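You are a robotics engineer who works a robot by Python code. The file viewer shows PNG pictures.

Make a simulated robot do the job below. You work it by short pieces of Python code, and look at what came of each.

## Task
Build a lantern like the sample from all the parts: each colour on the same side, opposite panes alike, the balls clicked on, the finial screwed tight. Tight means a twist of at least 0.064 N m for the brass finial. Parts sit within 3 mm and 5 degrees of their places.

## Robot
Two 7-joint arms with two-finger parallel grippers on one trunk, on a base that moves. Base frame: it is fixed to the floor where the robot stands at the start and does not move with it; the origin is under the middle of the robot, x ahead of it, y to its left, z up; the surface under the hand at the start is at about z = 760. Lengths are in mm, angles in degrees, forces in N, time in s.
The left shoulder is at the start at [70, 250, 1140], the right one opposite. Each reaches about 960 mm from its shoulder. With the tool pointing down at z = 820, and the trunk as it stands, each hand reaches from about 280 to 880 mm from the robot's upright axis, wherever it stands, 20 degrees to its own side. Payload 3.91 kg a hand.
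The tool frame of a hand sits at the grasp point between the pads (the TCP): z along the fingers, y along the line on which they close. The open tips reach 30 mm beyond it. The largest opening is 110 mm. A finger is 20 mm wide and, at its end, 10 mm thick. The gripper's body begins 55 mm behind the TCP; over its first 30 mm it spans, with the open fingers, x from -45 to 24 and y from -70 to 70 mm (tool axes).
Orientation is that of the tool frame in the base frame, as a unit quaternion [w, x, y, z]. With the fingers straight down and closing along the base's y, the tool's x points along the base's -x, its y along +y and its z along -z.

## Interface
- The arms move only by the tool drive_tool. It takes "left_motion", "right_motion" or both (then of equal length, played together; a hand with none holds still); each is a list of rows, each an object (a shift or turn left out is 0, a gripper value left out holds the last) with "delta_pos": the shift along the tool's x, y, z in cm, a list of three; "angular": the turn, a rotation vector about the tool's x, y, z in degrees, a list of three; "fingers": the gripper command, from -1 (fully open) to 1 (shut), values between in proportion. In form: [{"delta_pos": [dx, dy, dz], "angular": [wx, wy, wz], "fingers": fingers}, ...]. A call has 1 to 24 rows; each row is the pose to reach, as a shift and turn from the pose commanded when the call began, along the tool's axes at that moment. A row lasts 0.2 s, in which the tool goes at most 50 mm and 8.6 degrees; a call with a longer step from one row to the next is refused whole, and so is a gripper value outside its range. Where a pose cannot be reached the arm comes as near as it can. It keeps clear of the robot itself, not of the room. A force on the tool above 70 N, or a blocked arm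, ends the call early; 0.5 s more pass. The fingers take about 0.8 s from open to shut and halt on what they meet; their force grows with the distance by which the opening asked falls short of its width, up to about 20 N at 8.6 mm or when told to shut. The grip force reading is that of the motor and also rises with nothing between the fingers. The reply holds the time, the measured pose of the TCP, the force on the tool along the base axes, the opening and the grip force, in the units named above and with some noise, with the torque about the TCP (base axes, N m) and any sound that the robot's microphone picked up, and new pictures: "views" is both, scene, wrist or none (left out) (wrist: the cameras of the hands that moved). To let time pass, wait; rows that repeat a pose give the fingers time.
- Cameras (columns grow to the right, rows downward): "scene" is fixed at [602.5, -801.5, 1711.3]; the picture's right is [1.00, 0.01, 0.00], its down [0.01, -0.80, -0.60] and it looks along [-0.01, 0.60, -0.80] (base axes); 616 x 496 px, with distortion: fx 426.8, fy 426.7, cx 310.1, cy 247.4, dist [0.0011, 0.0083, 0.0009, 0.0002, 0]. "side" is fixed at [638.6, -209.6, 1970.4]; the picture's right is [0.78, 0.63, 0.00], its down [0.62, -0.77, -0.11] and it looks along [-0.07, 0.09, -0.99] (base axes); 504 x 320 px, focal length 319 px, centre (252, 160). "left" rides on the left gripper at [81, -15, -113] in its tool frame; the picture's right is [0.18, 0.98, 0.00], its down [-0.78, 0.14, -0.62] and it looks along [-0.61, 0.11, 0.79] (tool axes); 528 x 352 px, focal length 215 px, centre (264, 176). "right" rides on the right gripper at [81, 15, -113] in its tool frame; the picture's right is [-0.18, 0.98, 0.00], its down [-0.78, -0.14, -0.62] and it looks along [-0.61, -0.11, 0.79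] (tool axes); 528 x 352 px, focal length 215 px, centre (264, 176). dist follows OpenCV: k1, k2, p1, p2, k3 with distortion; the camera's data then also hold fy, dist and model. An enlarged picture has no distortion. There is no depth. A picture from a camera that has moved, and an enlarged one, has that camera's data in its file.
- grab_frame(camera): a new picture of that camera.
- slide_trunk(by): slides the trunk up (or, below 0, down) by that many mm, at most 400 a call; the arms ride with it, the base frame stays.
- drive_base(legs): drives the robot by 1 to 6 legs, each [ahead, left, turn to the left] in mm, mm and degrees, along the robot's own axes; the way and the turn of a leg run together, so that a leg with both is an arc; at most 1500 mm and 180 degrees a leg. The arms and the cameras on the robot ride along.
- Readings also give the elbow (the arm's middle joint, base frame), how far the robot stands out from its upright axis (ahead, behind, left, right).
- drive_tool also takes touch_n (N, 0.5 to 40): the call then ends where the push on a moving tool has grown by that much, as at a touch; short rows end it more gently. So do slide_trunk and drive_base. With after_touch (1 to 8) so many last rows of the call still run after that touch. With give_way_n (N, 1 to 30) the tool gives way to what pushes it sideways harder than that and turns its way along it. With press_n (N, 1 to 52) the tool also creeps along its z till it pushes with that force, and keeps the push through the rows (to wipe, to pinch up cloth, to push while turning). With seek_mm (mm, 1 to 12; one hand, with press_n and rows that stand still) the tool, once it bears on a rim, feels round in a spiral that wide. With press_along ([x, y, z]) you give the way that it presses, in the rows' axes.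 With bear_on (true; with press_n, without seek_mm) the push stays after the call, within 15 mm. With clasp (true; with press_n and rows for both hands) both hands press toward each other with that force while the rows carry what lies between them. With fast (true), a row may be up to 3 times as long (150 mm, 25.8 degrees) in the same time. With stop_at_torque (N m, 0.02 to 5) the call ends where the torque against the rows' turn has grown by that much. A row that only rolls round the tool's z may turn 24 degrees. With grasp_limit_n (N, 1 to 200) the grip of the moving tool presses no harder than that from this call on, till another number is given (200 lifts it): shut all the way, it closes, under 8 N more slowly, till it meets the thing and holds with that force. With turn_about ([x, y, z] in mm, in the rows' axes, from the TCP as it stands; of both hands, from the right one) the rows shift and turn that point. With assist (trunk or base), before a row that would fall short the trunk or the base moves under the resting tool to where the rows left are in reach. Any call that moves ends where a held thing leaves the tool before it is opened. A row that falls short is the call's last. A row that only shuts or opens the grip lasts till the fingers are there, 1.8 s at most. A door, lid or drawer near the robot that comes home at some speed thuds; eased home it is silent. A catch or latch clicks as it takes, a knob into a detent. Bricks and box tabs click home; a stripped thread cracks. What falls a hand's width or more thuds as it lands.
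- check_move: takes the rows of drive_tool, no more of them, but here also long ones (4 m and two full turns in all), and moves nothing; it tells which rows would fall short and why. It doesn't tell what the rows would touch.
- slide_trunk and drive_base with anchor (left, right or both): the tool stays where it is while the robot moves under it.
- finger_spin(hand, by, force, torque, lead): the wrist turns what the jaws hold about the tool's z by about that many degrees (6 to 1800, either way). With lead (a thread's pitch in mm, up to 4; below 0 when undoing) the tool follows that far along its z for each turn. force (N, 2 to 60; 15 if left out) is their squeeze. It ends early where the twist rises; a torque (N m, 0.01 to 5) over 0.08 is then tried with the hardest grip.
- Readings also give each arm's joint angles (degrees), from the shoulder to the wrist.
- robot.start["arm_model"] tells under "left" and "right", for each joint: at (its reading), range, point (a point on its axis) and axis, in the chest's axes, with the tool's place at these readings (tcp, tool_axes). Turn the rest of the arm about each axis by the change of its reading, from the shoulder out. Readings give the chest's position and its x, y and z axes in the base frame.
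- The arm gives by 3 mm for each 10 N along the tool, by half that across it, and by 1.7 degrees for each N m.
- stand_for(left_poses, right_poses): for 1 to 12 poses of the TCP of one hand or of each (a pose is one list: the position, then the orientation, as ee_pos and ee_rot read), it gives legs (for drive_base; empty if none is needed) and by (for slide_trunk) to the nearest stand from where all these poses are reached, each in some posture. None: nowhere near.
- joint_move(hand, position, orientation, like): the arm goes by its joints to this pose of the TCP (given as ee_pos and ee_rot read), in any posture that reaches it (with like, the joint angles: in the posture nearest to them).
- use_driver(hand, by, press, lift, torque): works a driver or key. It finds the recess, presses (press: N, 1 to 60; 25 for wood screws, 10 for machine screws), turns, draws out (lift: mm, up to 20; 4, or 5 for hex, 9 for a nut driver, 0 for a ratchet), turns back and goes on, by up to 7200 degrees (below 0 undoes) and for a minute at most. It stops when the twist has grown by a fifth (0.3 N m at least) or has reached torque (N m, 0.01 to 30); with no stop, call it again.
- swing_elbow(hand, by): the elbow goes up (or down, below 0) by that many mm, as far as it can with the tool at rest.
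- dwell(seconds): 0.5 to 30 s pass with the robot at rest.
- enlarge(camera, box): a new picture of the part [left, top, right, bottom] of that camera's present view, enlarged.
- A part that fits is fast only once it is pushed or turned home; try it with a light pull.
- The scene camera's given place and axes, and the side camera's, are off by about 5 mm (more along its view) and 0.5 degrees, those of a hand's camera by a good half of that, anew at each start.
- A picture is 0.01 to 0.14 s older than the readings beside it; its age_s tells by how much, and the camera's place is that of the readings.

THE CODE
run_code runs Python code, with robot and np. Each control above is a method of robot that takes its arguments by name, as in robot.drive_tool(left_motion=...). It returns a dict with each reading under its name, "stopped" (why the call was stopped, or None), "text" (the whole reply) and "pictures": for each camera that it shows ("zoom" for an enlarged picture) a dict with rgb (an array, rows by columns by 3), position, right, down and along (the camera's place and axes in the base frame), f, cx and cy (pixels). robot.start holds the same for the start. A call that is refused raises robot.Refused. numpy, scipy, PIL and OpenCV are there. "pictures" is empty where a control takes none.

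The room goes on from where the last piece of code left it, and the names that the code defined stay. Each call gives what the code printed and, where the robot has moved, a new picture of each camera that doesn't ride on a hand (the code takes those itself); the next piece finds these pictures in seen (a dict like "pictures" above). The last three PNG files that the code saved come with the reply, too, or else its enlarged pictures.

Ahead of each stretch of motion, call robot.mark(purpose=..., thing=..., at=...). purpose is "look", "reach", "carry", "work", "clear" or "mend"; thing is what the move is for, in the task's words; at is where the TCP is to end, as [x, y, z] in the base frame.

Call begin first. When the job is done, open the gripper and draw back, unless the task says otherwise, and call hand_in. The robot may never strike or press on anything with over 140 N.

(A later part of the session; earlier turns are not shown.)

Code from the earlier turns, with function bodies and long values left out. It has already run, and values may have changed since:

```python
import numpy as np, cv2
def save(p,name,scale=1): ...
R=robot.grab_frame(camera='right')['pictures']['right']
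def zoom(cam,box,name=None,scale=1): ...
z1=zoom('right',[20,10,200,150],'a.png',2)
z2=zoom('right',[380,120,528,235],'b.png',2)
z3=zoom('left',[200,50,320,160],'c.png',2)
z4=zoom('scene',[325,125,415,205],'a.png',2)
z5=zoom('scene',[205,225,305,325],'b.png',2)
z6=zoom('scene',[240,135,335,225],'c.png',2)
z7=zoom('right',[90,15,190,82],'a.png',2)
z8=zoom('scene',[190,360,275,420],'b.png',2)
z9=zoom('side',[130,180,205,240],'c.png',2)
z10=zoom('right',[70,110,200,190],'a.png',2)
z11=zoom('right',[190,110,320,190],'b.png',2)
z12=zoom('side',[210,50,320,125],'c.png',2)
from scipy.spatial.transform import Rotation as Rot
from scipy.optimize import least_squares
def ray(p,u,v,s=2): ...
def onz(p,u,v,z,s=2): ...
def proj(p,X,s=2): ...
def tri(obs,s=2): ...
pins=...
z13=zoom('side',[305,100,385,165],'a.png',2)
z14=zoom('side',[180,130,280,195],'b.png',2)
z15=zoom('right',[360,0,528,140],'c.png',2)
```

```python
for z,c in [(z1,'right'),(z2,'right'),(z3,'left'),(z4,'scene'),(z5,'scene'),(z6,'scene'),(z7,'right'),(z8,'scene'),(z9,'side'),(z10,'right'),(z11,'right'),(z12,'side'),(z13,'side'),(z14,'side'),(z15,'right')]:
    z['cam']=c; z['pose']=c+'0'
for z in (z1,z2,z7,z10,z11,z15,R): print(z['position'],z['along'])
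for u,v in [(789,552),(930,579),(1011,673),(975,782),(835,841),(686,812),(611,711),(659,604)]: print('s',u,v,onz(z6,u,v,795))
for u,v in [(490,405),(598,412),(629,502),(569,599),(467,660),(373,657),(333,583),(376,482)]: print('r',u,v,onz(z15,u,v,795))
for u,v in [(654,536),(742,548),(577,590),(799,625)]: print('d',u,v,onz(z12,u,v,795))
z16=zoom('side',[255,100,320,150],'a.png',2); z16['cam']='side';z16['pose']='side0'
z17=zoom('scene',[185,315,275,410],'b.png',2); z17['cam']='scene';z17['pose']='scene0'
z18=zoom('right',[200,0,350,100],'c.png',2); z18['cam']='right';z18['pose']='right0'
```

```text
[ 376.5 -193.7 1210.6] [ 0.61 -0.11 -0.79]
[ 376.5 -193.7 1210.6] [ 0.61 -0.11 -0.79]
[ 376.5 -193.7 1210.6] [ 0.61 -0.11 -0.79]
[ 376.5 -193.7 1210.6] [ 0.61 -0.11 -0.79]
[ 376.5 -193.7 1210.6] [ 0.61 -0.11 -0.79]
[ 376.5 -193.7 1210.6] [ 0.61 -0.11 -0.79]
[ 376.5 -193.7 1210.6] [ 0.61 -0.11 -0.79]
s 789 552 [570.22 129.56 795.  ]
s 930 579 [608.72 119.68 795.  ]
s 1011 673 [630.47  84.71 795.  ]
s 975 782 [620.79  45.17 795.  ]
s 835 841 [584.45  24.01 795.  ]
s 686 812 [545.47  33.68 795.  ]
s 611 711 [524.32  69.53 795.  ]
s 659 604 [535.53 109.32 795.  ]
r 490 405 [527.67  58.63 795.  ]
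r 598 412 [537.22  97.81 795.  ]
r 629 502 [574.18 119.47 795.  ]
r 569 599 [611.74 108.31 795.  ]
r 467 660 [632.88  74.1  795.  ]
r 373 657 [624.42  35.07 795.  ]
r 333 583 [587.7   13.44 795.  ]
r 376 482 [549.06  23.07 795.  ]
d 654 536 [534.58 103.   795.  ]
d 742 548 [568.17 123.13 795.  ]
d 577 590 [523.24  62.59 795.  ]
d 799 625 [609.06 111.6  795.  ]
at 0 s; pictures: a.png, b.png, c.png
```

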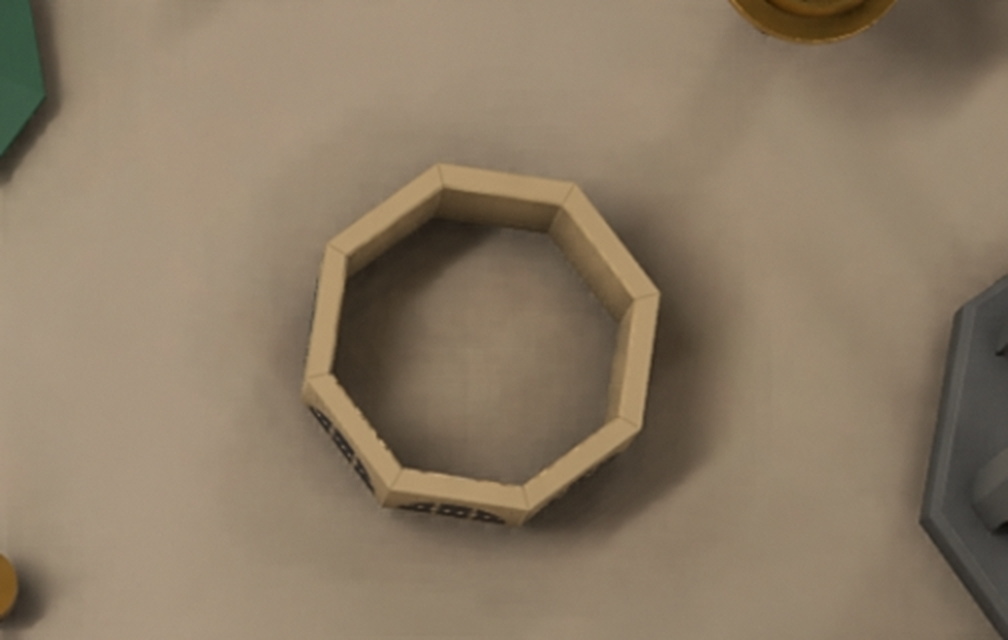

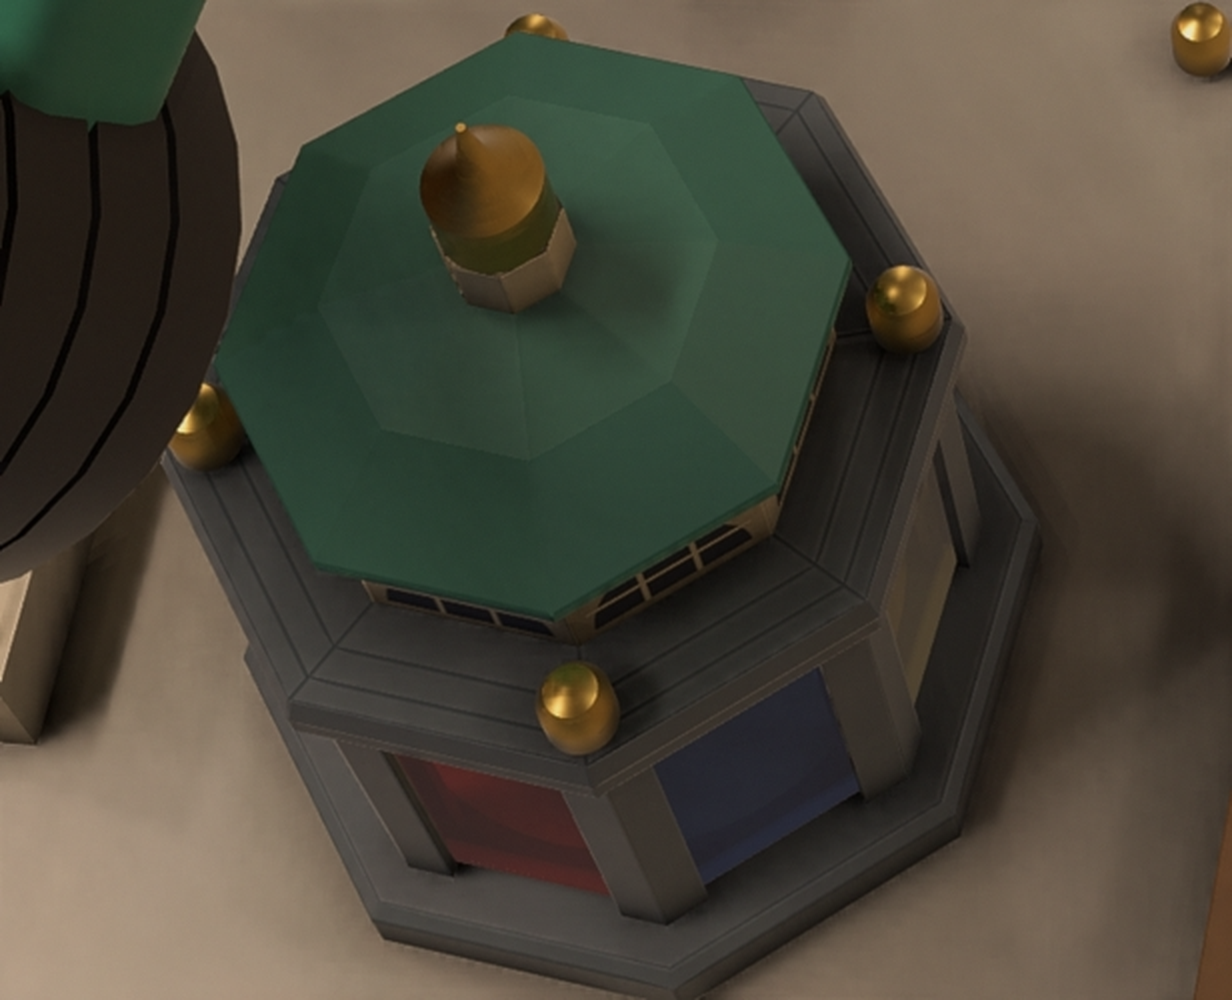

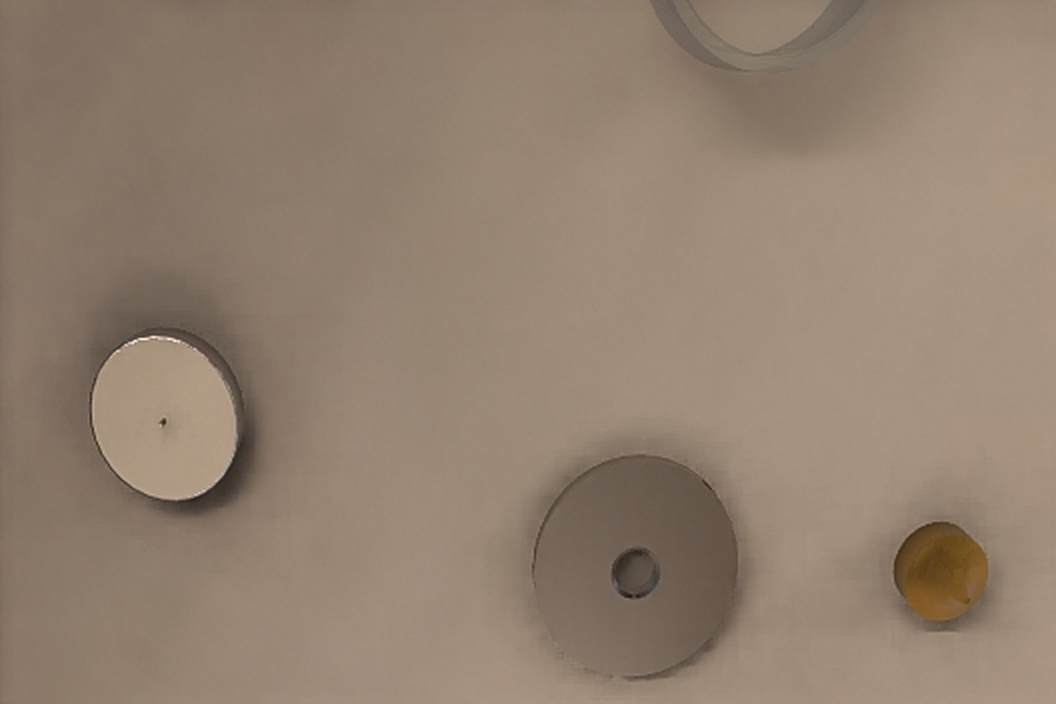

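```python
OBS={}
def add(name,*obs): OBS.setdefault(name,[]).extend(obs)
for k,o in pins.items(): add('pin'+k,*o)
add('pinA',(z13,407,187));add('pinB',(z13,470,452));add('pinC',(z13,737,396));add('pinD',(z13,672,134))
add('cA',(z4,228,706),(z2,524,108),(z3,498,46),(z13,285,241))
add('cAB',(z4,360,872),(z2,345,198),(z3,302,123),(z13,257,401))
add('cB',(z4,620,930),(z2,266,328),(z13,355,538))
add('cBC',(z4,843,840),(z13,530,568))
G=[((611,711),(490,405),(328,243)),((659,604),(598,412),(440,165)),((789,552),(629,502),(574,182)),((930,579),(569,599),(660,293)),((1011,673),(467,660),(641,428)),((975,782),(373,657),(529,511)),((835,841),(333,583),(391,490)),((686,812),(376,482),(307,378))]
for i,(a,b,c) in enumerate(G): add('g%d'%i,(z6,*a),(z15,*b),(z16,*c))
add('sfin',(z1,170,571),(z9,287,333),(z17,461,128))
add('sr0',(z17,852,262),(z9,543,412),(z1,573,633));add('sr1',(z17,738,77),(z9,558,266),(z1,647,531));add('sr2',(z17,514,34),(z9,468,146),(z1,584,362));add('sr3',(z17,302,148),(z1,396,217));add('sr7',(z17,778,490),(z9,420,508),(z1,419,630))
add('fintip',(z5,849,114),(z14,663,146),(z15,98,429),(z18,967,601))
add('disc',(z5,780,424),(z14,501,298),(z18,635,573))
add('wick',(z5,504,790),(z14,184,431),(z18,164,421))
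add('screw',(z11,940,250),(z14,799,465))
add('rk0',(z11,913,229),(z14,742,447),(z5,1190,341))
add('h0',(z12,606,328),(z6,390,488),(z15,848,109))
add('h1',(z12,799,257),(z6,573,292),(z15,1045,222))
add('h2',(z12,723,70),(z6,308,182))
CAMS=['scene','side','left','right']
CAL={c:np.zeros(6) for c in CAMS}
def fix(p,cal=None):
    c=(cal or CAL)[p['cam']]
    M=np.stack([p['right'],p['down'],p['along']],1)
    U,_,Vt=np.linalg.svd(M);M=U@Vt
    M2=M@Rot.from_rotvec(np.radians(c[3:])).as_matrix()
    q=dict(p);q['position']=p['position']+M@c[:3];q['right'],q['down'],q['along']=M2.T
    return q
PTS={}
def BA(verbose=True):
    names=[n for n in OBS if len(OBS[n])>1]
    X0=np.array([tri([(fix(p),u,v) for p,u,v in OBS[n]])[0] for n in names])
    def res(x):
        cal={c:x[6*i:6*i+6] for i,c in enumerate(CAMS)};X=x[24:].reshape(-1,3);r=[];cache={}
        for n,Xi in zip(names,X):
            for p,u,v in OBS[n]:
                if id(p) not in cache: cache[id(p)]=fix(p,cal)
                q=cache[id(p)];e=proj(q,Xi)[0]-(u,v)
                d=np.linalg.norm(Xi-q['position']); sig=np.hypot(1.5,0.15*2*q['f']/d)
                r.extend(e/sig)
        for c in CAMS:
            s=1 if c in('scene','side') else .55
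            r.extend(cal[c]/(np.array([3,3,5,.3,.3,.3])*s))
        return np.array(r)
    s=least_squares(res,np.r_[np.concatenate([CAL[c] for c in CAMS]),X0.ravel()],loss='soft_l1',f_scale=2)
    for i,c in enumerate(CAMS): CAL[c]=s.x[6*i:6*i+6]
    cov=np.linalg.inv(s.jac.T@s.jac);sd=np.sqrt(np.diag(cov))
    for i,c in enumerate(CAMS): print(c,CAL[c],sd[6*i:6*i+6])
    for j,(n,Xi) in enumerate(zip(names,s.x[24:].reshape(-1,3))):
        PTS[n]=Xi
        if verbose: print(n,Xi,sd[24+3*j:27+3*j],np.array([np.linalg.norm(proj(fix(p),Xi)[0]-(u,v)) for p,u,v in OBS[n]]))
BA()
```

```text
scene [ 1.87 -0.38  5.06 -0.24 -0.15  0.03] [2.06 2.25 3.6  0.12 0.11 0.13]
side [ 0.95  0.27  3.63 -0.19 -0.17 -0.21] [2.4  2.11 3.22 0.12 0.13 0.11]
left [ 0.27  1.55  0.86 -0.04  0.05  0.04] [1.46 1.51 2.15 0.14 0.15 0.13]
right [-1.52 -1.5  -3.99 -0.09 -0.01  0.13] [1.41 1.42 1.95 0.12 0.12 0.12]
pinA [696.6  167.76 894.58] [2.   1.68 2.69] [0.24 0.99 1.31 0.07]
pinB [770.18 107.95 893.83] [2.14 1.6  2.63] [0.59 0.67 0.12 0.65]
pinC [829.73 181.43 893.74] [2.36 1.78 2.76] [0.68 0.43 0.52 0.83]
pinD [756.58 241.12 894.13] [2.21 1.92 2.85] [0.87 0.8  1.06 0.72]
cA [679.56 166.26 765.77] [2.1  1.82 3.24] [0.78 1.19 1.74 0.56]
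cAB [710.32 108.98 766.32] [2.14 1.72 3.16] [0.82 1.4  3.8  1.44]
cB [772.02  90.83 766.06] [2.28 1.77 3.2 ] [1.02 1.36 0.51]
cBC [830.32 125.69 761.37] [2.5  2.27 3.59] [2.84 4.29]
g0 [524.18  56.55 800.59] [1.84 1.64 3.02] [0.72 1.17 0.48]
g1 [534.82  95.9  799.96] [1.87 1.73 3.11] [2.16 2.7  1.23]
g2 [569.21 115.51 801.34] [1.9  1.77 3.12] [1.88 1.95 2.67]
g3 [607.85 105.87 800.45] [1.94 1.72 3.07] [1.74 0.83 1.59]
g4 [628.72  71.22 800.85] [1.95 1.65 3.01] [0.63 0.6  0.48]
g5 [619.02  31.38 802.24] [1.93 1.6  2.97] [1.35 0.83 1.38]
g6 [583.64  11.2  801.21] [1.87 1.58 2.96] [0.78 1.1  0.7 ]
g7 [544.92  21.11 801.01] [1.84 1.6  2.98] [0.92 1.67 2.39]
sfin [ 424.99 -449.28  997.11] [1.74 2.01 2.15] [0.64 1.46 0.98]
sr0 [ 483.21 -437.77  919.15] [1.78 2.04 2.35] [0.53 2.92 1.97]
sr1 [ 457.83 -399.68  918.89] [1.77 1.94 2.35] [1.77 4.22 2.22]
sr2 [ 413.17 -390.53  918.47] [1.79 1.92 2.36] [2.4  0.3  1.99]
sr3 [ 375.55 -415.39  918.6 ] [1.84 2.   2.37] [0.5  0.41]
sr7 [ 473.77 -482.73  919.41] [1.82 2.17 2.35] [1.27 2.12 1.07]
fintip [506.54 -83.05 801.84] [1.81 1.54 2.9 ] [1.28 2.48 1.14 0.47]
disc [ 491.74 -165.15  773.54] [1.84 1.62 2.94] [0.44 0.31 0.5 ]
wick [ 431.73 -279.83  780.7 ] [1.87 1.79 2.86] [0.29 0.88 0.46]
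screw [ 620.22 -142.82  770.33] [2.   1.6  3.17] [0.12 0.16]
rk0 [ 599.6  -152.15  794.28] [1.88 1.58 2.84] [1.04 0.98 1.01]
h0 [456.64 163.15 777.22] [1.89 2.   3.35] [0.17 0.14 0.14]
h1 [503.69 243.73 777.76] [1.95 2.21 3.41] [0.2  0.52 0.49]
h2 [422.83 291.18 777.2 ] [2.02 2.57 3.72] [0.99 0.68]
at 0 s; pictures: none, as the robot has not moved
```

```python
def O(p,u,v,z): return onz(fix(p),u,v,z)
def T(*obs): return tri([(fix(p),u,v) for p,u,v in obs])
def zat(p,u,v,xy):
    o,d=ray(fix(p),u,v); t=((np.array(xy)-o[:2])@d[:2])/(d[:2]@d[:2]); return o+t*d
def width(p,u1,v1,u2,v2,X):
    q=fix(p); w=(np.array(X)-q['position'])@q['along']; return np.hypot(u1-u2,v1-v2)/2/q['f']*w
print('disc d',width(z14,428,298,575,298,PTS['disc']),'hole',width(z14,484,298,519,298,PTS['disc']))
print('tea d',width(z14,134,431,234,431,PTS['wick']))
print('fin d',width(z14,638,155,696,155,[506,-83,780]))
print('holder cup top',T((z6,834,231),(z12,904,383),(z15,957,507)))
hc=T((z6,834,231),(z12,904,383),(z15,957,507))[0]
print('cup od',width(z6,754,231,913,231,hc),'id',width(z6,764,231,903,231,hc),'flange',width(z6,728,260,938,260,hc-[0,0,10]),'stem',width(z6,799,400,869,400,hc-[0,0,60]))
print('flange z',zat(z6,833,256,hc[:2]),'cup floor',zat(z6,830,251,hc[:2]),'foot',zat(z6,834,411,hc[:2]))
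print('glass foot',O(z5,313,312,765)); gc=O(z5,313,312,765); print('glass top',zat(z5,297,218,gc[:2]),width(z5,198,218,396,218,gc+[0,0,40]))
print('roof stud top',T((z12,256,428),(z12,256,428)) if 0 else O(z12,256,428,815))
print('roof corners',[O(z12,u,v,772) for u,v in [(192,352),(293,336),(376,395),(389,493),(333,572),(232,586),(149,528),(135,430)]])
print('post top',T((z4,448,478),(z3,292,272),(z2,572,404),(z13,379,341)))
print('pin foot',T((z4,567,636),(z3,482,336),(z13,481,350)), 'tip',T((z4,593,450),(z3,475,403),(z2,610,398),(z13,527,319)))
print('pane corners')
for u,v in [(888,455),(707,462),(647,465),(466,471),(408,473),(226,479),(170,482)]: print(O(z11,u,v,865))
print('red top',T((z11,888,449),(z14,749,507)),T((z11,706,456),(z14,662,592)))
def enh(p,box,name,sc=2):
    a=p['rgb'][box[1]:box[3],box[0]:box[2]].astype(float)
    g=cv2.GaussianBlur(a.mean(2),(0,0),1.0)
    cl=cv2.createCLAHE(clipLimit=12,tileGridSize=(3,3)).apply(np.clip(g*2.5,0,255).astype(np.uint8))
    return cv2.resize(cl,None,fx=sc,fy=sc,interpolation=cv2.INTER_CUBIC)
cv2.imwrite('a.png',enh(z8,[100,130,520,350],'',3))
z19=zoom('right',[110,30,180,105]);z19['cam']='right'
cv2.imwrite('b.png',enh(z19,[0,0,528,352],'',2))
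```

```text
disc d 56.17227958412339 hole 13.37435228193414
tea d 37.82173402306203
fin d 22.149429715171042
holder cup top (array([579.39, 208.36, 830.95]), array([1.06, 0.49, 0.71]))
cup od 43.78802593792541 id 38.2800981469914 flange 58.18778251195625 stem 19.986828682567264
flange z [579.86 208.37 822.89] cup floor [579.05 208.35 824.7 ] foot [579.68 208.37 765.03]
glass foot [ 361.29 -124.17  765.  ]
glass top [ 363.67 -123.32  806.39] 52.28957503479357
roof stud top [372.3  20.6 815. ]
roof corners [array([317.48,  38.17, 772.  ]), array([348.21,  72.7 , 772.  ]), array([394.66,  75.09, 772.  ]), array([427.77,  43.68, 772.  ]), array([431.15,  -0.24, 772.  ]), array([400.09, -33.7 , 772.  ]), array([354.29, -36.69, 772.  ]), array([320.58,  -5.91, 772.  ])]
post top (array([722.15, 123.17, 880.39]), array([0.61, 1.34, 1.3 , 1.2 ]))
pin foot (array([762.99, 174.6 , 782.16]), array([0.12, 0.39, 0.29])) tip (array([762.73, 174.89, 841.9 ]), array([0.63, 0.62, 0.33, 0.32]))
pane corners
[ 620.4  -169.69  865.  ]
[ 614.53 -212.98  865.  ]
[ 612.78 -227.42  865.  ]
[ 606.57 -271.01  865.  ]
[ 604.6  -285.03  865.  ]
[ 598.3  -329.15  865.  ]
[ 596.69 -342.89  865.  ]
red top (array([ 617.4 , -170.16,  866.78]), array([0.49, 0.49])) (array([ 612.49, -212.86,  865.37]), array([0.08, 0.08]))
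at 0 s; pictures: a.png, b.png
```

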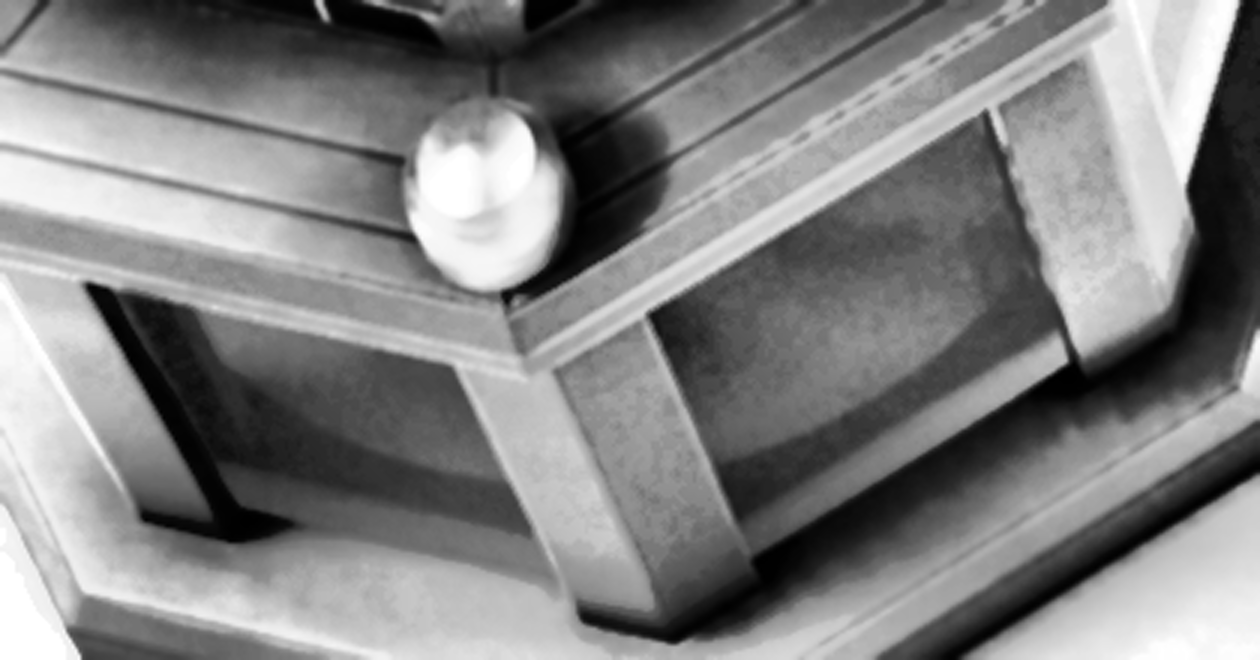

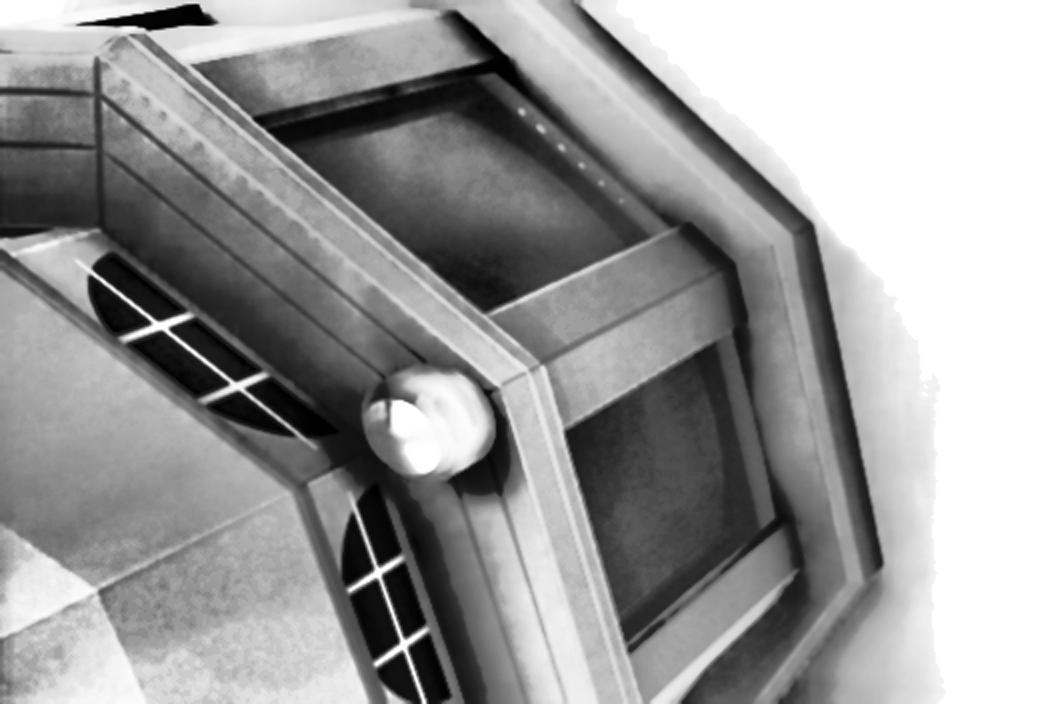

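```python
import json
print(json.dumps(robot.start['arm_model'],default=lambda x:np.round(x,3).tolist()))
S0=dict(robot.start['pictures']['scene']);S0['cam']='scene';D0=dict(robot.start['pictures']['side']);D0['cam']='side'
for u,v in [(100,467),(407,132),(403,495),(250,119),(135,378)]: print(onz(fix(S0),u,v,765,1))
for u,v in [(305,9),(412,112),(113,238),(200,103)]: print(onz(fix(D0),u,v,765,1))
print('balls',T((z12,507,388),(z6,315,604),(z15,714,74)),T((z13,712,112),(z3,846,437)),T((z11,264,92),(z5,923,922)),O(z6,841,113,780))
def quat(yaw,tilt=None):
    # tool z down, tool x toward azimuth yaw (camera side)
    a=np.radians(yaw);x=np.array([np.cos(a),np.sin(a),0]);z=np.array([0,0,-1.]);y=np.cross(z,x)
    return Rot.from_matrix(np.stack([x,y,z],1))
def wxyz(r): q=r.as_quat();return [q[3],q[0],q[1],q[2]]
print(wxyz(quat(180)))
P=lambda p,yaw:[*map(float,p),*map(float,wxyz(quat(yaw)))]
print(robot.stand_for(right_poses=[P([825,155,890],-107),P([825,155,980],-107),P([790,230,980],163),P([790,230,890],163),P([560,-595,870],-98),P([362,-124,820],180),P([763,174,1040],180)]))
```

```text
{"left": {"at": [92.81, 27.18, -65.59, 74.99, 85.41, -115.35, 47.35], "range": [[-66.0, 170.0], [-23.0, 147.0], [-147.0, 147.0], [2.0, 144.0], [-164.0, 164.0], [-115.0, 115.0], [-172.0, 172.0]], "point": [[65.1, 174.8, 0.6], [65.1, 250.4, 0.5], [171.7, 305.2, 6.2], [428.3, 416.9, 28.1], [515.7, 351.3, 78.0], [669.1, 184.3, 186.8], [669.5, 184.3, 131.8]], "axis": [[0.0, -1.0, 0.0003], [-0.0533, 0.0003, 0.9986], [-0.8883, -0.4568, -0.0473], [0.2371, -0.3679, -0.8991], [-0.6099, 0.664, -0.4325], [-0.7348, -0.6783, -0.0052], [-0.0071, 0.0001, 1.0]], "slides": [false, false, false, false, false, false, false], "tcp": [670.5, 184.2, -3.2], "tool_axes": [[-1.0, -0.0012, -0.0071], [-0.0012, 1.0,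 -0.0001], [0.0071, -0.0001, -1.0]]}, "right": {"at": [85.5, 46.36, -58.86, 121.66, -77.5, 115.18, -102.81], "range": [[-66.0, 170.0], [-23.0, 147.0], [-147.0, 147.0], [2.0, 144.0], [-164.0, 164.0], [-115.0, 115.0], [-172.0, 172.0]], "point": [[65.1, -174.0, 0.7], [65.1, -249.6, 0.7], [147.7, -336.5, -5.4], [353.5, -527.3, -10.3], [395.5, -428.9, 44.3], [445.1, -206.8, 151.6], [445.6, -206.8, 96.6]], "axis": [[0.0, -1.0, 0.0003], [-0.0742, -0.0003, -0.9972], [0.6882, -0.7237, -0.051], [-0.3098, -0.3566, 0.8814], [0.1973, 0.8827, 0.4265], [-0.9751, 0.2216, -0.0075], [0.0076, -0.0005, -1.0]], "slides": [false, false, false, false, false, false, false], "tcp": [446.6, -206.9, -38.4], "tool_axes": [[-1.0, -0.0001, -0.0076], [-0.0001, 1.0, -0.0005], [0.0076, -0.0005, -1.0]]}}
[ 181.16 -643.54  765.  ]
[921.55 410.8  765.  ]
[ 779.24 -684.57  765.  ]
[371.23 477.98 765.  ]
[ 204.24 -462.86  765.  ]
[337.62 492.6  765.  ]
[916.18 421.25 765.  ]
[ 339.87 -659.82  765.  ]
[260.   -65.69 765.  ]
balls (array([439.47, 113.15, 781.41]), array([0.99, 0.89, 1.4 ])) (array([776.44, 306.73, 777.97]), array([0.24, 0.24])) (array([ 536.93, -314.14,  779.72]), array([0.21, 0.21])) [579.97 320.41 780.  ]
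[np.float64(0.0), np.float64(6.123233995736766e-17), np.float64(1.0), np.float64(0.0)]
{'stopped': None, 'text': 'legs: [[300.0, 75.0, 0.0]]\nby: 200.0', 'legs': [[300.0, 75.0, 0.0]], 'by': 200.0, 'pictures': {}}
at 0 s; pictures: scene, side
```

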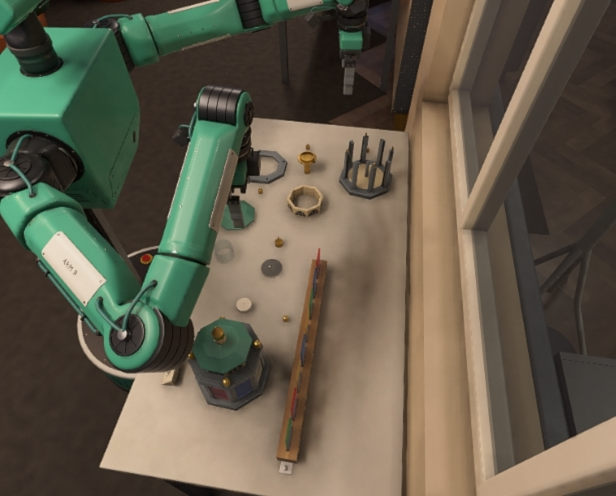

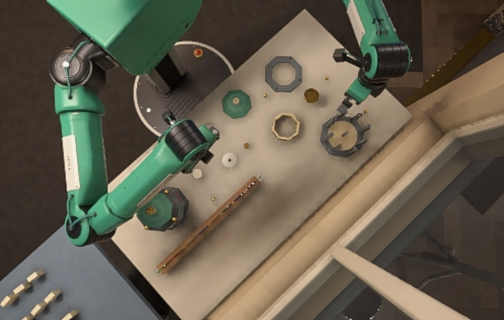

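```python
AM=robot.start['arm_model']
def FK(h,q):
    m=AM[h];Rm=np.eye(3);t=np.zeros(3);el=None
    for i in range(7):
        a=np.array(m['axis'][i]);a=a/np.linalg.norm(a);p=np.array(m['point'][i])
        if i==3: el=Rm@p+t
        Ri=Rot.from_rotvec(a*np.radians(q[i]-m['at'][i])).as_matrix()
        t=Rm@(p-Ri@p)+t;Rm=Rm@Ri
    return Rm@np.array(m['tcp'])+t,Rm@np.array(m['tool_axes']).T,el
def IK(h,pos,yaw,base,q0=None,tries=3):
    bx,by,bh,bz=base;Rb=Rot.from_euler('z',bh,degrees=True).as_matrix()
    p=Rb.T@(np.array(pos)-[bx,by,bz])-[11,0,0];Rt=Rb.T@quat(yaw).as_matrix()
    rg=np.array(AM[h]['range']);mid=rg.mean(1);half=(rg[:,1]-rg[:,0])/2
    def res(q):
        a,b,el=FK(h,q)
        return np.r_[a-p,Rot.from_matrix(b@Rt.T).as_rotvec()*300,((q-mid)/half)**5*1.0]
    q0=np.clip(AM[h]['at'] if q0 is None else q0,rg[:,0]+1,rg[:,1]-1)
    s=least_squares(res,q0,bounds=(rg[:,0],rg[:,1]),max_nfev=60)
    return s.x,np.linalg.norm(s.fun[:6]),FK(h,s.x)[2]
tests={'right':[([492,-165,795],180),([432,-280,795],180),([763,174,930],180),([819,204,890],118),([819,204,1000],118),([781,235,1000],163),([733,230,1000],208),([824,156,1000],253),([615,-191,880],262),([560,-590,880],262),([560,-590,960],262),([763,174,1020],180),([506,-83,795],180),([770,108,920],180)],
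'left':[([579,208,830],180),([362,-124,820],180),([440,227,795],180),([763,174,930],180),([830,181,930],180),([374,19,840],180),([763,174,1020],180),([776,307,800],180),([439,113,795],180)]}
for base in [(130,80,0,1240),(120,60,10,1240),(120,60,10,1300)]:
    print(base)
    for h in tests:
        for pos,yaw in tests[h]:
            q,e,el=IK(h,pos,yaw,base); print('  ',h,pos,yaw,np.round(q),round(e,1),np.round(el))
```

```text
(130, 80, 0, 1240)
   right [492, -165, 795] 180 [  54.   58.  -97.  126. -129.   73. -105.] 0.0 [ 247. -580. -135.]
   right [432, -280, 795] 180 [  35.   79.  -83.  131. -132.   63. -118.] 0.0 [ 123. -638.  -77.]
   right [763, 174, 930] 180 [  83.    0.  -99.   67.  -93.   79. -113.] 0.0 [ 462. -233.  -51.]
   right [819, 204, 890] 118 [ 76. -11. -94.  41. -98.  79. -65.] 0.0 [ 443. -154.  -90.]
   right [819, 204, 1000] 118 [ 88.  -8. -97.  48. -87.  84. -62.] 0.0 [ 458. -172.  -13.]
   right [781, 235, 1000] 163 [  88.   -9.  -97.   54.  -87.   84. -100.] 0.0 [ 456. -165.  -12.]
   right [733, 230, 1000] 208 [  90.   -5.  -98.   67.  -87.   83. -136.] 0.0 [ 462. -194.   -3.]
   right [824, 156, 1000] 253 [  94.    3. -105.   74.  -90.   75. -172.] 80.3 [ 465. -254.   24.]
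   right [615, -191, 880] 262 [ 109.   39. -147.  121. -111.   46. -172.] 48.4 [ 372. -492.   88.]
   right [560, -590, 880] 262 [ -58.  142.  -32.   90. -158.  -27. -149.] 0.0 [ 338. -502.  150.]
   right [560, -590, 960] 262 [ -48.  147.  -39.   94. -161.  -33. -146.] 0.0 [ 319. -478.  211.]
   right [763, 174, 1020] 180 [  93.    1. -100.   70.  -83.   82. -112.] 0.0 [ 465. -238.   21.]
   right [506, -83, 795] 180 [  60.   45. -102.  123. -127.   76.  -95.] 0.0 [ 321. -517. -153.]
   right [770, 108, 920] 180 [  83.    9.  -99.   73.  -94.   78. -115.] 0.0 [ 460. -292.  -51.]
   left [579, 208, 830] 180 [ 66.  38. -98. 115.  63. -78.  81.] 0.0 [ 363.  481. -136.]
   left [362, -124, 820] 180 [  51.  -14. -103.   99.   53.  -94.  115.] 0.0 [ 364.  138. -241.]
   left [440, 227, 795] 180 [  51.   44. -100.  130.   45.  -82.   92.] 0.0 [ 299.  512. -192.]
   left [763, 174, 930] 180 [ 83.  25. -98.  86.  85. -79.  62.] 0.0 [432. 404. -46.]
   left [830, 181, 930] 180 [ 83.  20. -97.  70.  87. -79.  51.] 0.0 [444. 370. -49.]
   left [374, 19, 840] 180 [  64.    4. -110.  122.   57.  -87.  123.] 0.0 [ 422.  256. -181.]
   left [763, 174, 1020] 180 [  94.   26. -101.   89.   94.  -81.   62.] 0.0 [433. 408.  25.]
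   left [776, 307, 800] 180 [ 65.  35. -87.  78.  72. -74.  45.] 0.0 [ 371.  465. -143.]
   left [439, 113, 795] 180 [  58.   23. -106.  122.   50.  -84.  105.] 0.0 [ 380.  391. -203.]
(120, 60, 10, 1240)
   right [492, -165, 795] 180 [  45.   67.  -91.  130. -132.   71.  -99.] 0.0 [ 191. -609. -124.]
   right [432, -280, 795] 180 [  -1.   86.  -54.  134. -137.   58. -109.] 0.0 [  76. -647.  -44.]
   right [763, 174, 930] 180 [  84.   12.  -99.   74.  -93.   78. -107.] 0.0 [ 458. -312.  -43.]
   right [819, 204, 890] 118 [ 78.   2. -95.  52. -96.  78. -58.] 0.0 [ 457. -246.  -83.]
   right [819, 204, 1000] 118 [  90.    4. -100.   58.  -84.   82.  -55.] 0.0 [ 465. -260.   -0.]
   right [781, 235, 1000] 163 [  90.    2. -100.   62.  -85.   82.  -94.] 0.0 [ 466. -247.    2.]
   right [733, 230, 1000] 208 [  91.    6.  -99.   74.  -87.   81. -130.] 0.0 [ 465. -270.    4.]
   right [824, 156, 1000] 253 [  93.   14. -103.   77.  -90.   77. -172.] 61.9 [ 457. -328.   18.]
   right [615, -191, 880] 262 [ 108.   53. -147.  125. -113.   52. -172.] 40.7 [ 307. -562.   65.]
   right [560, -590, 880] 262 [ -51.  134.  -43.   94. -153.  -25. -156.] 0.0 [ 281. -547.  159.]
   right [560, -590, 960] 262 [ -42.  141.  -51.   98. -155.  -31. -154.] 0.0 [ 273. -514.  218.]
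   right [763, 174, 1020] 180 [  94.   12. -101.   77.  -83.   81. -107.] 0.0 [ 459. -317.   27.]
   right [506, -83, 795] 180 [  55.   53.  -99.  127. -130.   75.  -89.] 0.0 [ 275. -556. -149.]
   right [770, 108, 920] 180 [  83.   20.  -99.   80.  -94.   77. -109.] 0.0 [ 444. -371.  -48.]
   left [579, 208, 830] 180 [ 68.  28. -99. 106.  66. -78.  72.] 0.0 [ 401.  421. -135.]
   left [362, -124, 820] 180 [  47.  -17. -102.   97.   50.  -96.  105.] 0.0 [ 340.  117. -258.]
   left [440, 227, 795] 180 [  56.   37. -101.  124.   50.  -81.   83.] 0.0 [ 340.  473. -187.]
   left [763, 174, 930] 180 [ 83.  12. -98.  74.  86. -79.  53.] 0.0 [457. 314. -49.]
   left [830, 181, 930] 180 [ 82.   5. -96.  55.  87. -80.  40.] 0.0 [461. 264. -57.]
   left [374, 19, 840] 180 [  64.    0. -109.  118.   58.  -87.  114.] 0.0 [ 423.  232. -179.]
   left [763, 174, 1020] 180 [  93.   13. -100.   77.   96.  -82.   53.] 0.0 [459. 319.  22.]
   left [776, 307, 800] 180 [ 67.  20. -90.  64.  74. -74.  36.] 0.0 [ 418.  372. -144.]
   left [439, 113, 795] 180 [  60.   18. -106.  117.   53.  -83.   96.] 0.0 [ 398.  353. -197.]
(120, 60, 10, 1300)
   right [492, -165, 795] 180 [  40.   63.  -92.  123. -137.   66.  -99.] 0.0 [ 195. -596. -152.]
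   right [432, -280, 795] 180 [   9.   80.  -69.  126. -142.   55. -109.] 0.0 [  87. -640.  -87.]
   right [763, 174, 930] 180 [  77.   11.  -98.   70.  -98.   76. -109.] 0.0 [ 452. -304.  -88.]
   right [819, 204, 890] 118 [  72.   -0.  -94.   45. -100.   75.  -61.] 0.0 [ 446. -228. -120.]
   right [819, 204, 1000] 118 [ 83.   4. -96.  55. -92.  81. -56.] 0.0 [ 462. -256.  -51.]
   right [781, 235, 1000] 163 [ 84.   2. -98.  60. -91.  80. -94.] 0.0 [ 463. -242.  -44.]
   right [733, 230, 1000] 208 [  85.    5. -100.   72.  -92.   79. -131.] 0.0 [ 463. -266.  -38.]
   right [824, 156, 1000] 253 [  91.   12. -110.   75.  -90.   70. -172.] 61.0 [ 460. -317.    5.]
   right [615, -191, 880] 262 [ 100.   51. -147.  119. -117.   46. -172.] 29.4 [ 325. -553.   32.]
   right [560, -590, 880] 262 [ -60.  129.  -34.   90. -154.  -21. -155.] 0.0 [ 282. -568.  109.]
   right [560, -590, 960] 262 [ -48.  136.  -45.   95. -153.  -26. -156.] 0.0 [ 280. -539.  174.]
   right [763, 174, 1020] 180 [  87.   12.  -99.   75.  -91.   80. -107.] 0.0 [ 459. -315.  -25.]
   right [506, -83, 795] 180 [  49.   50. -100.  119. -135.   70.  -90.] 0.0 [ 270. -544. -178.]
   right [770, 108, 920] 180 [  76.   19.  -98.   76. -100.   75. -111.] 0.0 [ 438. -362.  -91.]
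   left [579, 208, 830] 180 [ 60.  27. -96. 101.  59. -77.  69.] 0.0 [ 380.  414. -185.]
   left [362, -124, 820] 180 [  37.  -14. -101.   91.   40.  -95.   98.] 0.0 [ 295.  133. -305.]
   left [440, 227, 795] 180 [ 46.  36. -97. 117.  43. -79.  78.] 0.0 [ 306.  469. -233.]
   left [763, 174, 930] 180 [ 76.  11. -96.  70.  80. -78.  51.] 0.0 [449. 306. -97.]
   left [830, 181, 930] 180 [ 75.   3. -93.  50.  81. -78.  38.] 0.0 [ 452.  251. -101.]
   left [374, 19, 840] 180 [  54.    3. -109.  113.   49.  -87.  107.] 0.0 [ 386.  251. -239.]
   left [763, 174, 1020] 180 [ 86.  12. -99.  75.  89. -80.  53.] 0.0 [459. 316. -25.]
   left [776, 307, 800] 180 [ 61.  17. -86.  56.  69. -71.  32.] 0.0 [ 406.  348. -186.]
   left [439, 113, 795] 180 [  50.   19. -103.  110.   45.  -82.   89.] 0.0 [ 358.  359. -250.]
at 0 s; pictures: none, as the robot has not moved
```

```python
w1=zoom('scene',[370,60,520,240],'a.png',2);w1['cam']='scene'
w2=zoom('side',[340,70,504,220],'b.png',2);w2['cam']='side'
w3=zoom('side',[120,20,260,140],'c.png',2);w3['cam']='side'
```

```text
at 0 s; pictures: a.png, b.png, c.png
```

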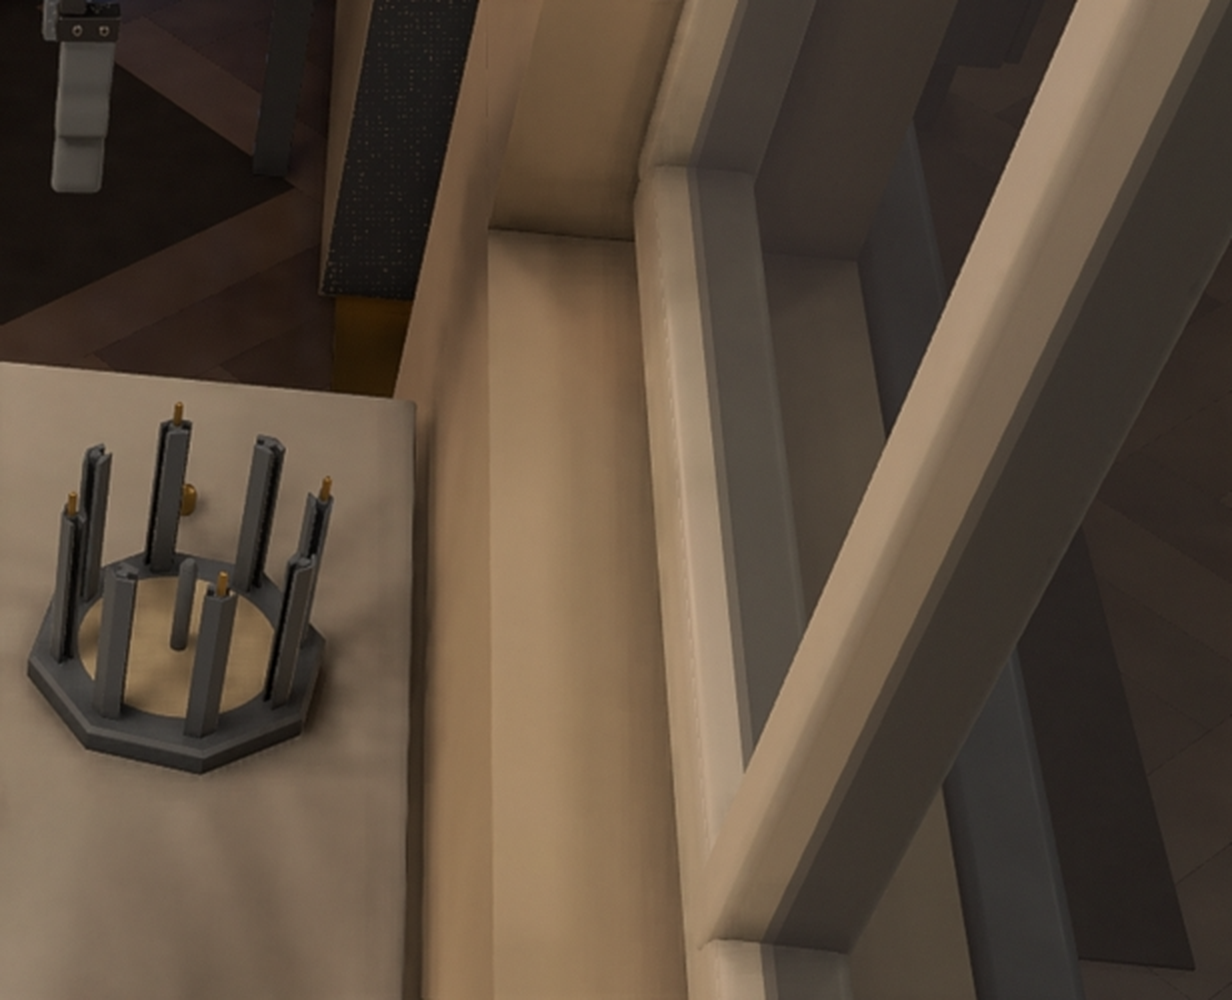

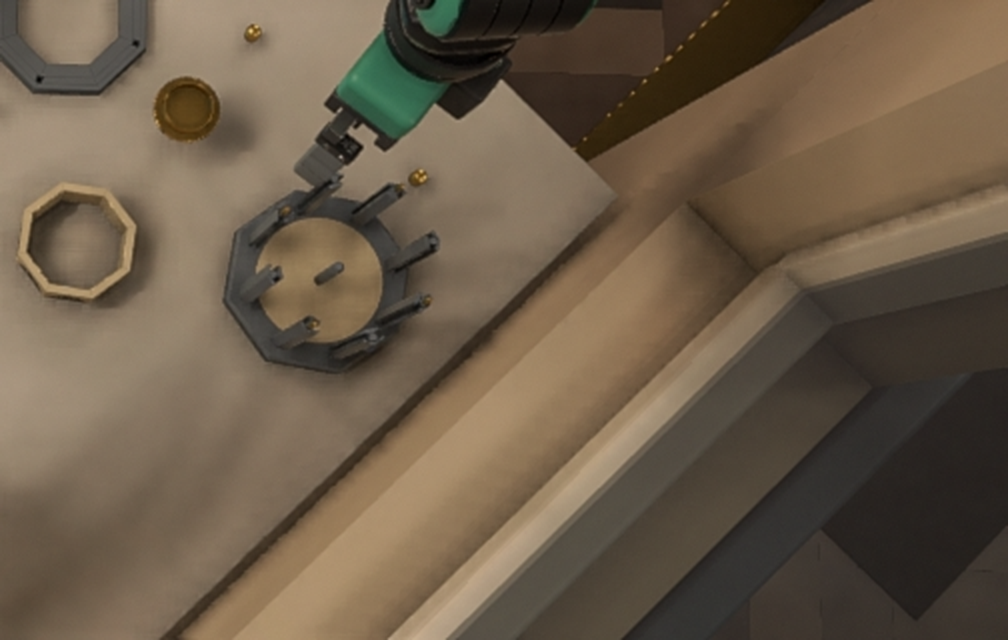

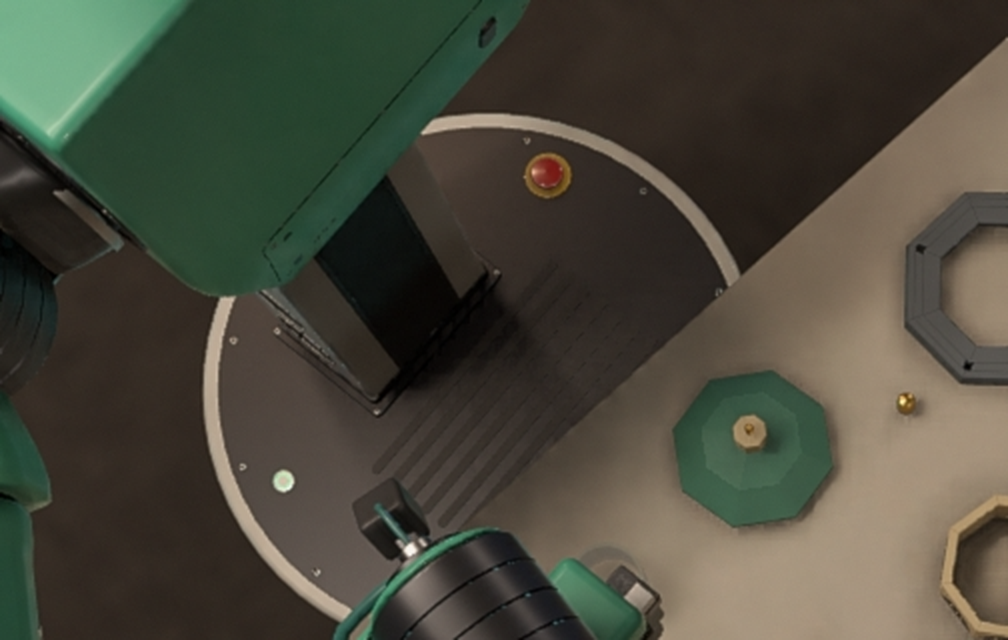

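```python
print('sill corner',T((w1,489,229),(w2,687,203)))
print('sill back',T((w1,635,239),(w2,755,271)))
print('table corner',T((w1,415,402),(w2,618,198)))
print('col foot',[O(w3,u,v,200) for u,v in[(378,412),(498,271),(277,331)]])
print('chest',[O(w3,u,v,1000) for u,v in[(270,290),(420,135),(200,292)]])
```

```text
sill corner (array([933.78, 358.23, 923.01]), array([0.53, 0.53]))
sill back (array([1008.89,  346.61,  924.74]), array([2.57, 2.57]))
table corner (array([927.52, 408.25, 765.93]), array([0.41, 0.41]))
col foot [array([-88.6, -93.4, 200. ]), array([-90.07, 106.4 , 200.  ]), array([-231.17,  -94.07,  200.  ])]
chest [array([ 143.35, -129.87, 1000.  ]), array([ 149.85,   -1.65, 1000.  ]), array([ 112.11, -156.78, 1000.  ])]
at 0 s; pictures: none, as the robot has not moved
```

```python
ST={}
def upd(r):
    for k,v in r.items():
        if k not in('pictures','arm_model'): ST[k]=v
    return r
upd(robot.start)
def pose(h):
    q=ST[h+'_ee_rot'];return np.array(ST[h+'_ee_pos'],float),Rot.from_quat([q[1],q[2],q[3],q[0]])
def yawof(r): x=r.as_matrix()[:,0];return np.degrees(np.arctan2(x[1],x[0]))%360
def show(h,r=None):
    p,q=pose(h);z=q.as_matrix()[:,2]
    print(h,'t',ST['t'],'p',p,'yaw %.1f'%yawof(q),'lean',np.degrees(z[:2]),'F',ST[h+'_force'],'Tq',ST[h+'_wrist_torque'],'w',ST[h+'_grip_width'],'gf',ST[h+'_gripper_force'],'j',np.round(ST[h+'_joint angles']),'stop',ST.get('stopped'))
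robot.mark(purpose='reach',thing='steel disc',at=[492,-165,797])
r=upd(robot.slide_trunk(by=80))
r=upd(robot.drive_base(legs=[[135,80,0]]));print(r['text'])
```

```text
t: 3.6
left_ee_pos: [813.3, 265.6, 1210.2]
left_ee_rot: [-0.001, -0.002, 1.0, 0.001]
left_force: [0.9, 0.2, 0.1]
left_wrist_torque: [0.01, -0.02, 0.0]
left_grip_width: 110.0
left_gripper_force: 0.1
left_joint angles: [93.3, 27.2, -65.9, 74.9, 85.9, -115.4, 47.4]
left_elbow: [566.3, 497.8, 1246.0]
right_ee_pos: [591.0, -126.5, 1176.7]
right_ee_rot: [-0.001, -0.001, 1.0, 0.0]
right_force: [0.0, -1.1, -0.7]
right_wrist_torque: [-0.03, 0.01, -0.02]
right_grip_width: 109.9
right_gripper_force: 0.2
right_joint angles: [86.1, 46.4, -59.1, 121.6, -77.0, 115.1, -102.8]
right_elbow: [494.5, -448.9, 1206.1]
trunk travel left (down, up): [-652.0, 288.0]
robot x, y, heading: [135.9, 78.9, 0.2]
stands out: [738.0, 290.0, 502.0, 610.0]
chest position: [140.0, 79.8, 1217.4]
chest axes: [[1.0, 0.0016, -0.0041], [-0.0016, 1.0, 0.0004], [0.0041, -0.0004, 1.0]]
at 4 s; pictures: scene, side
```

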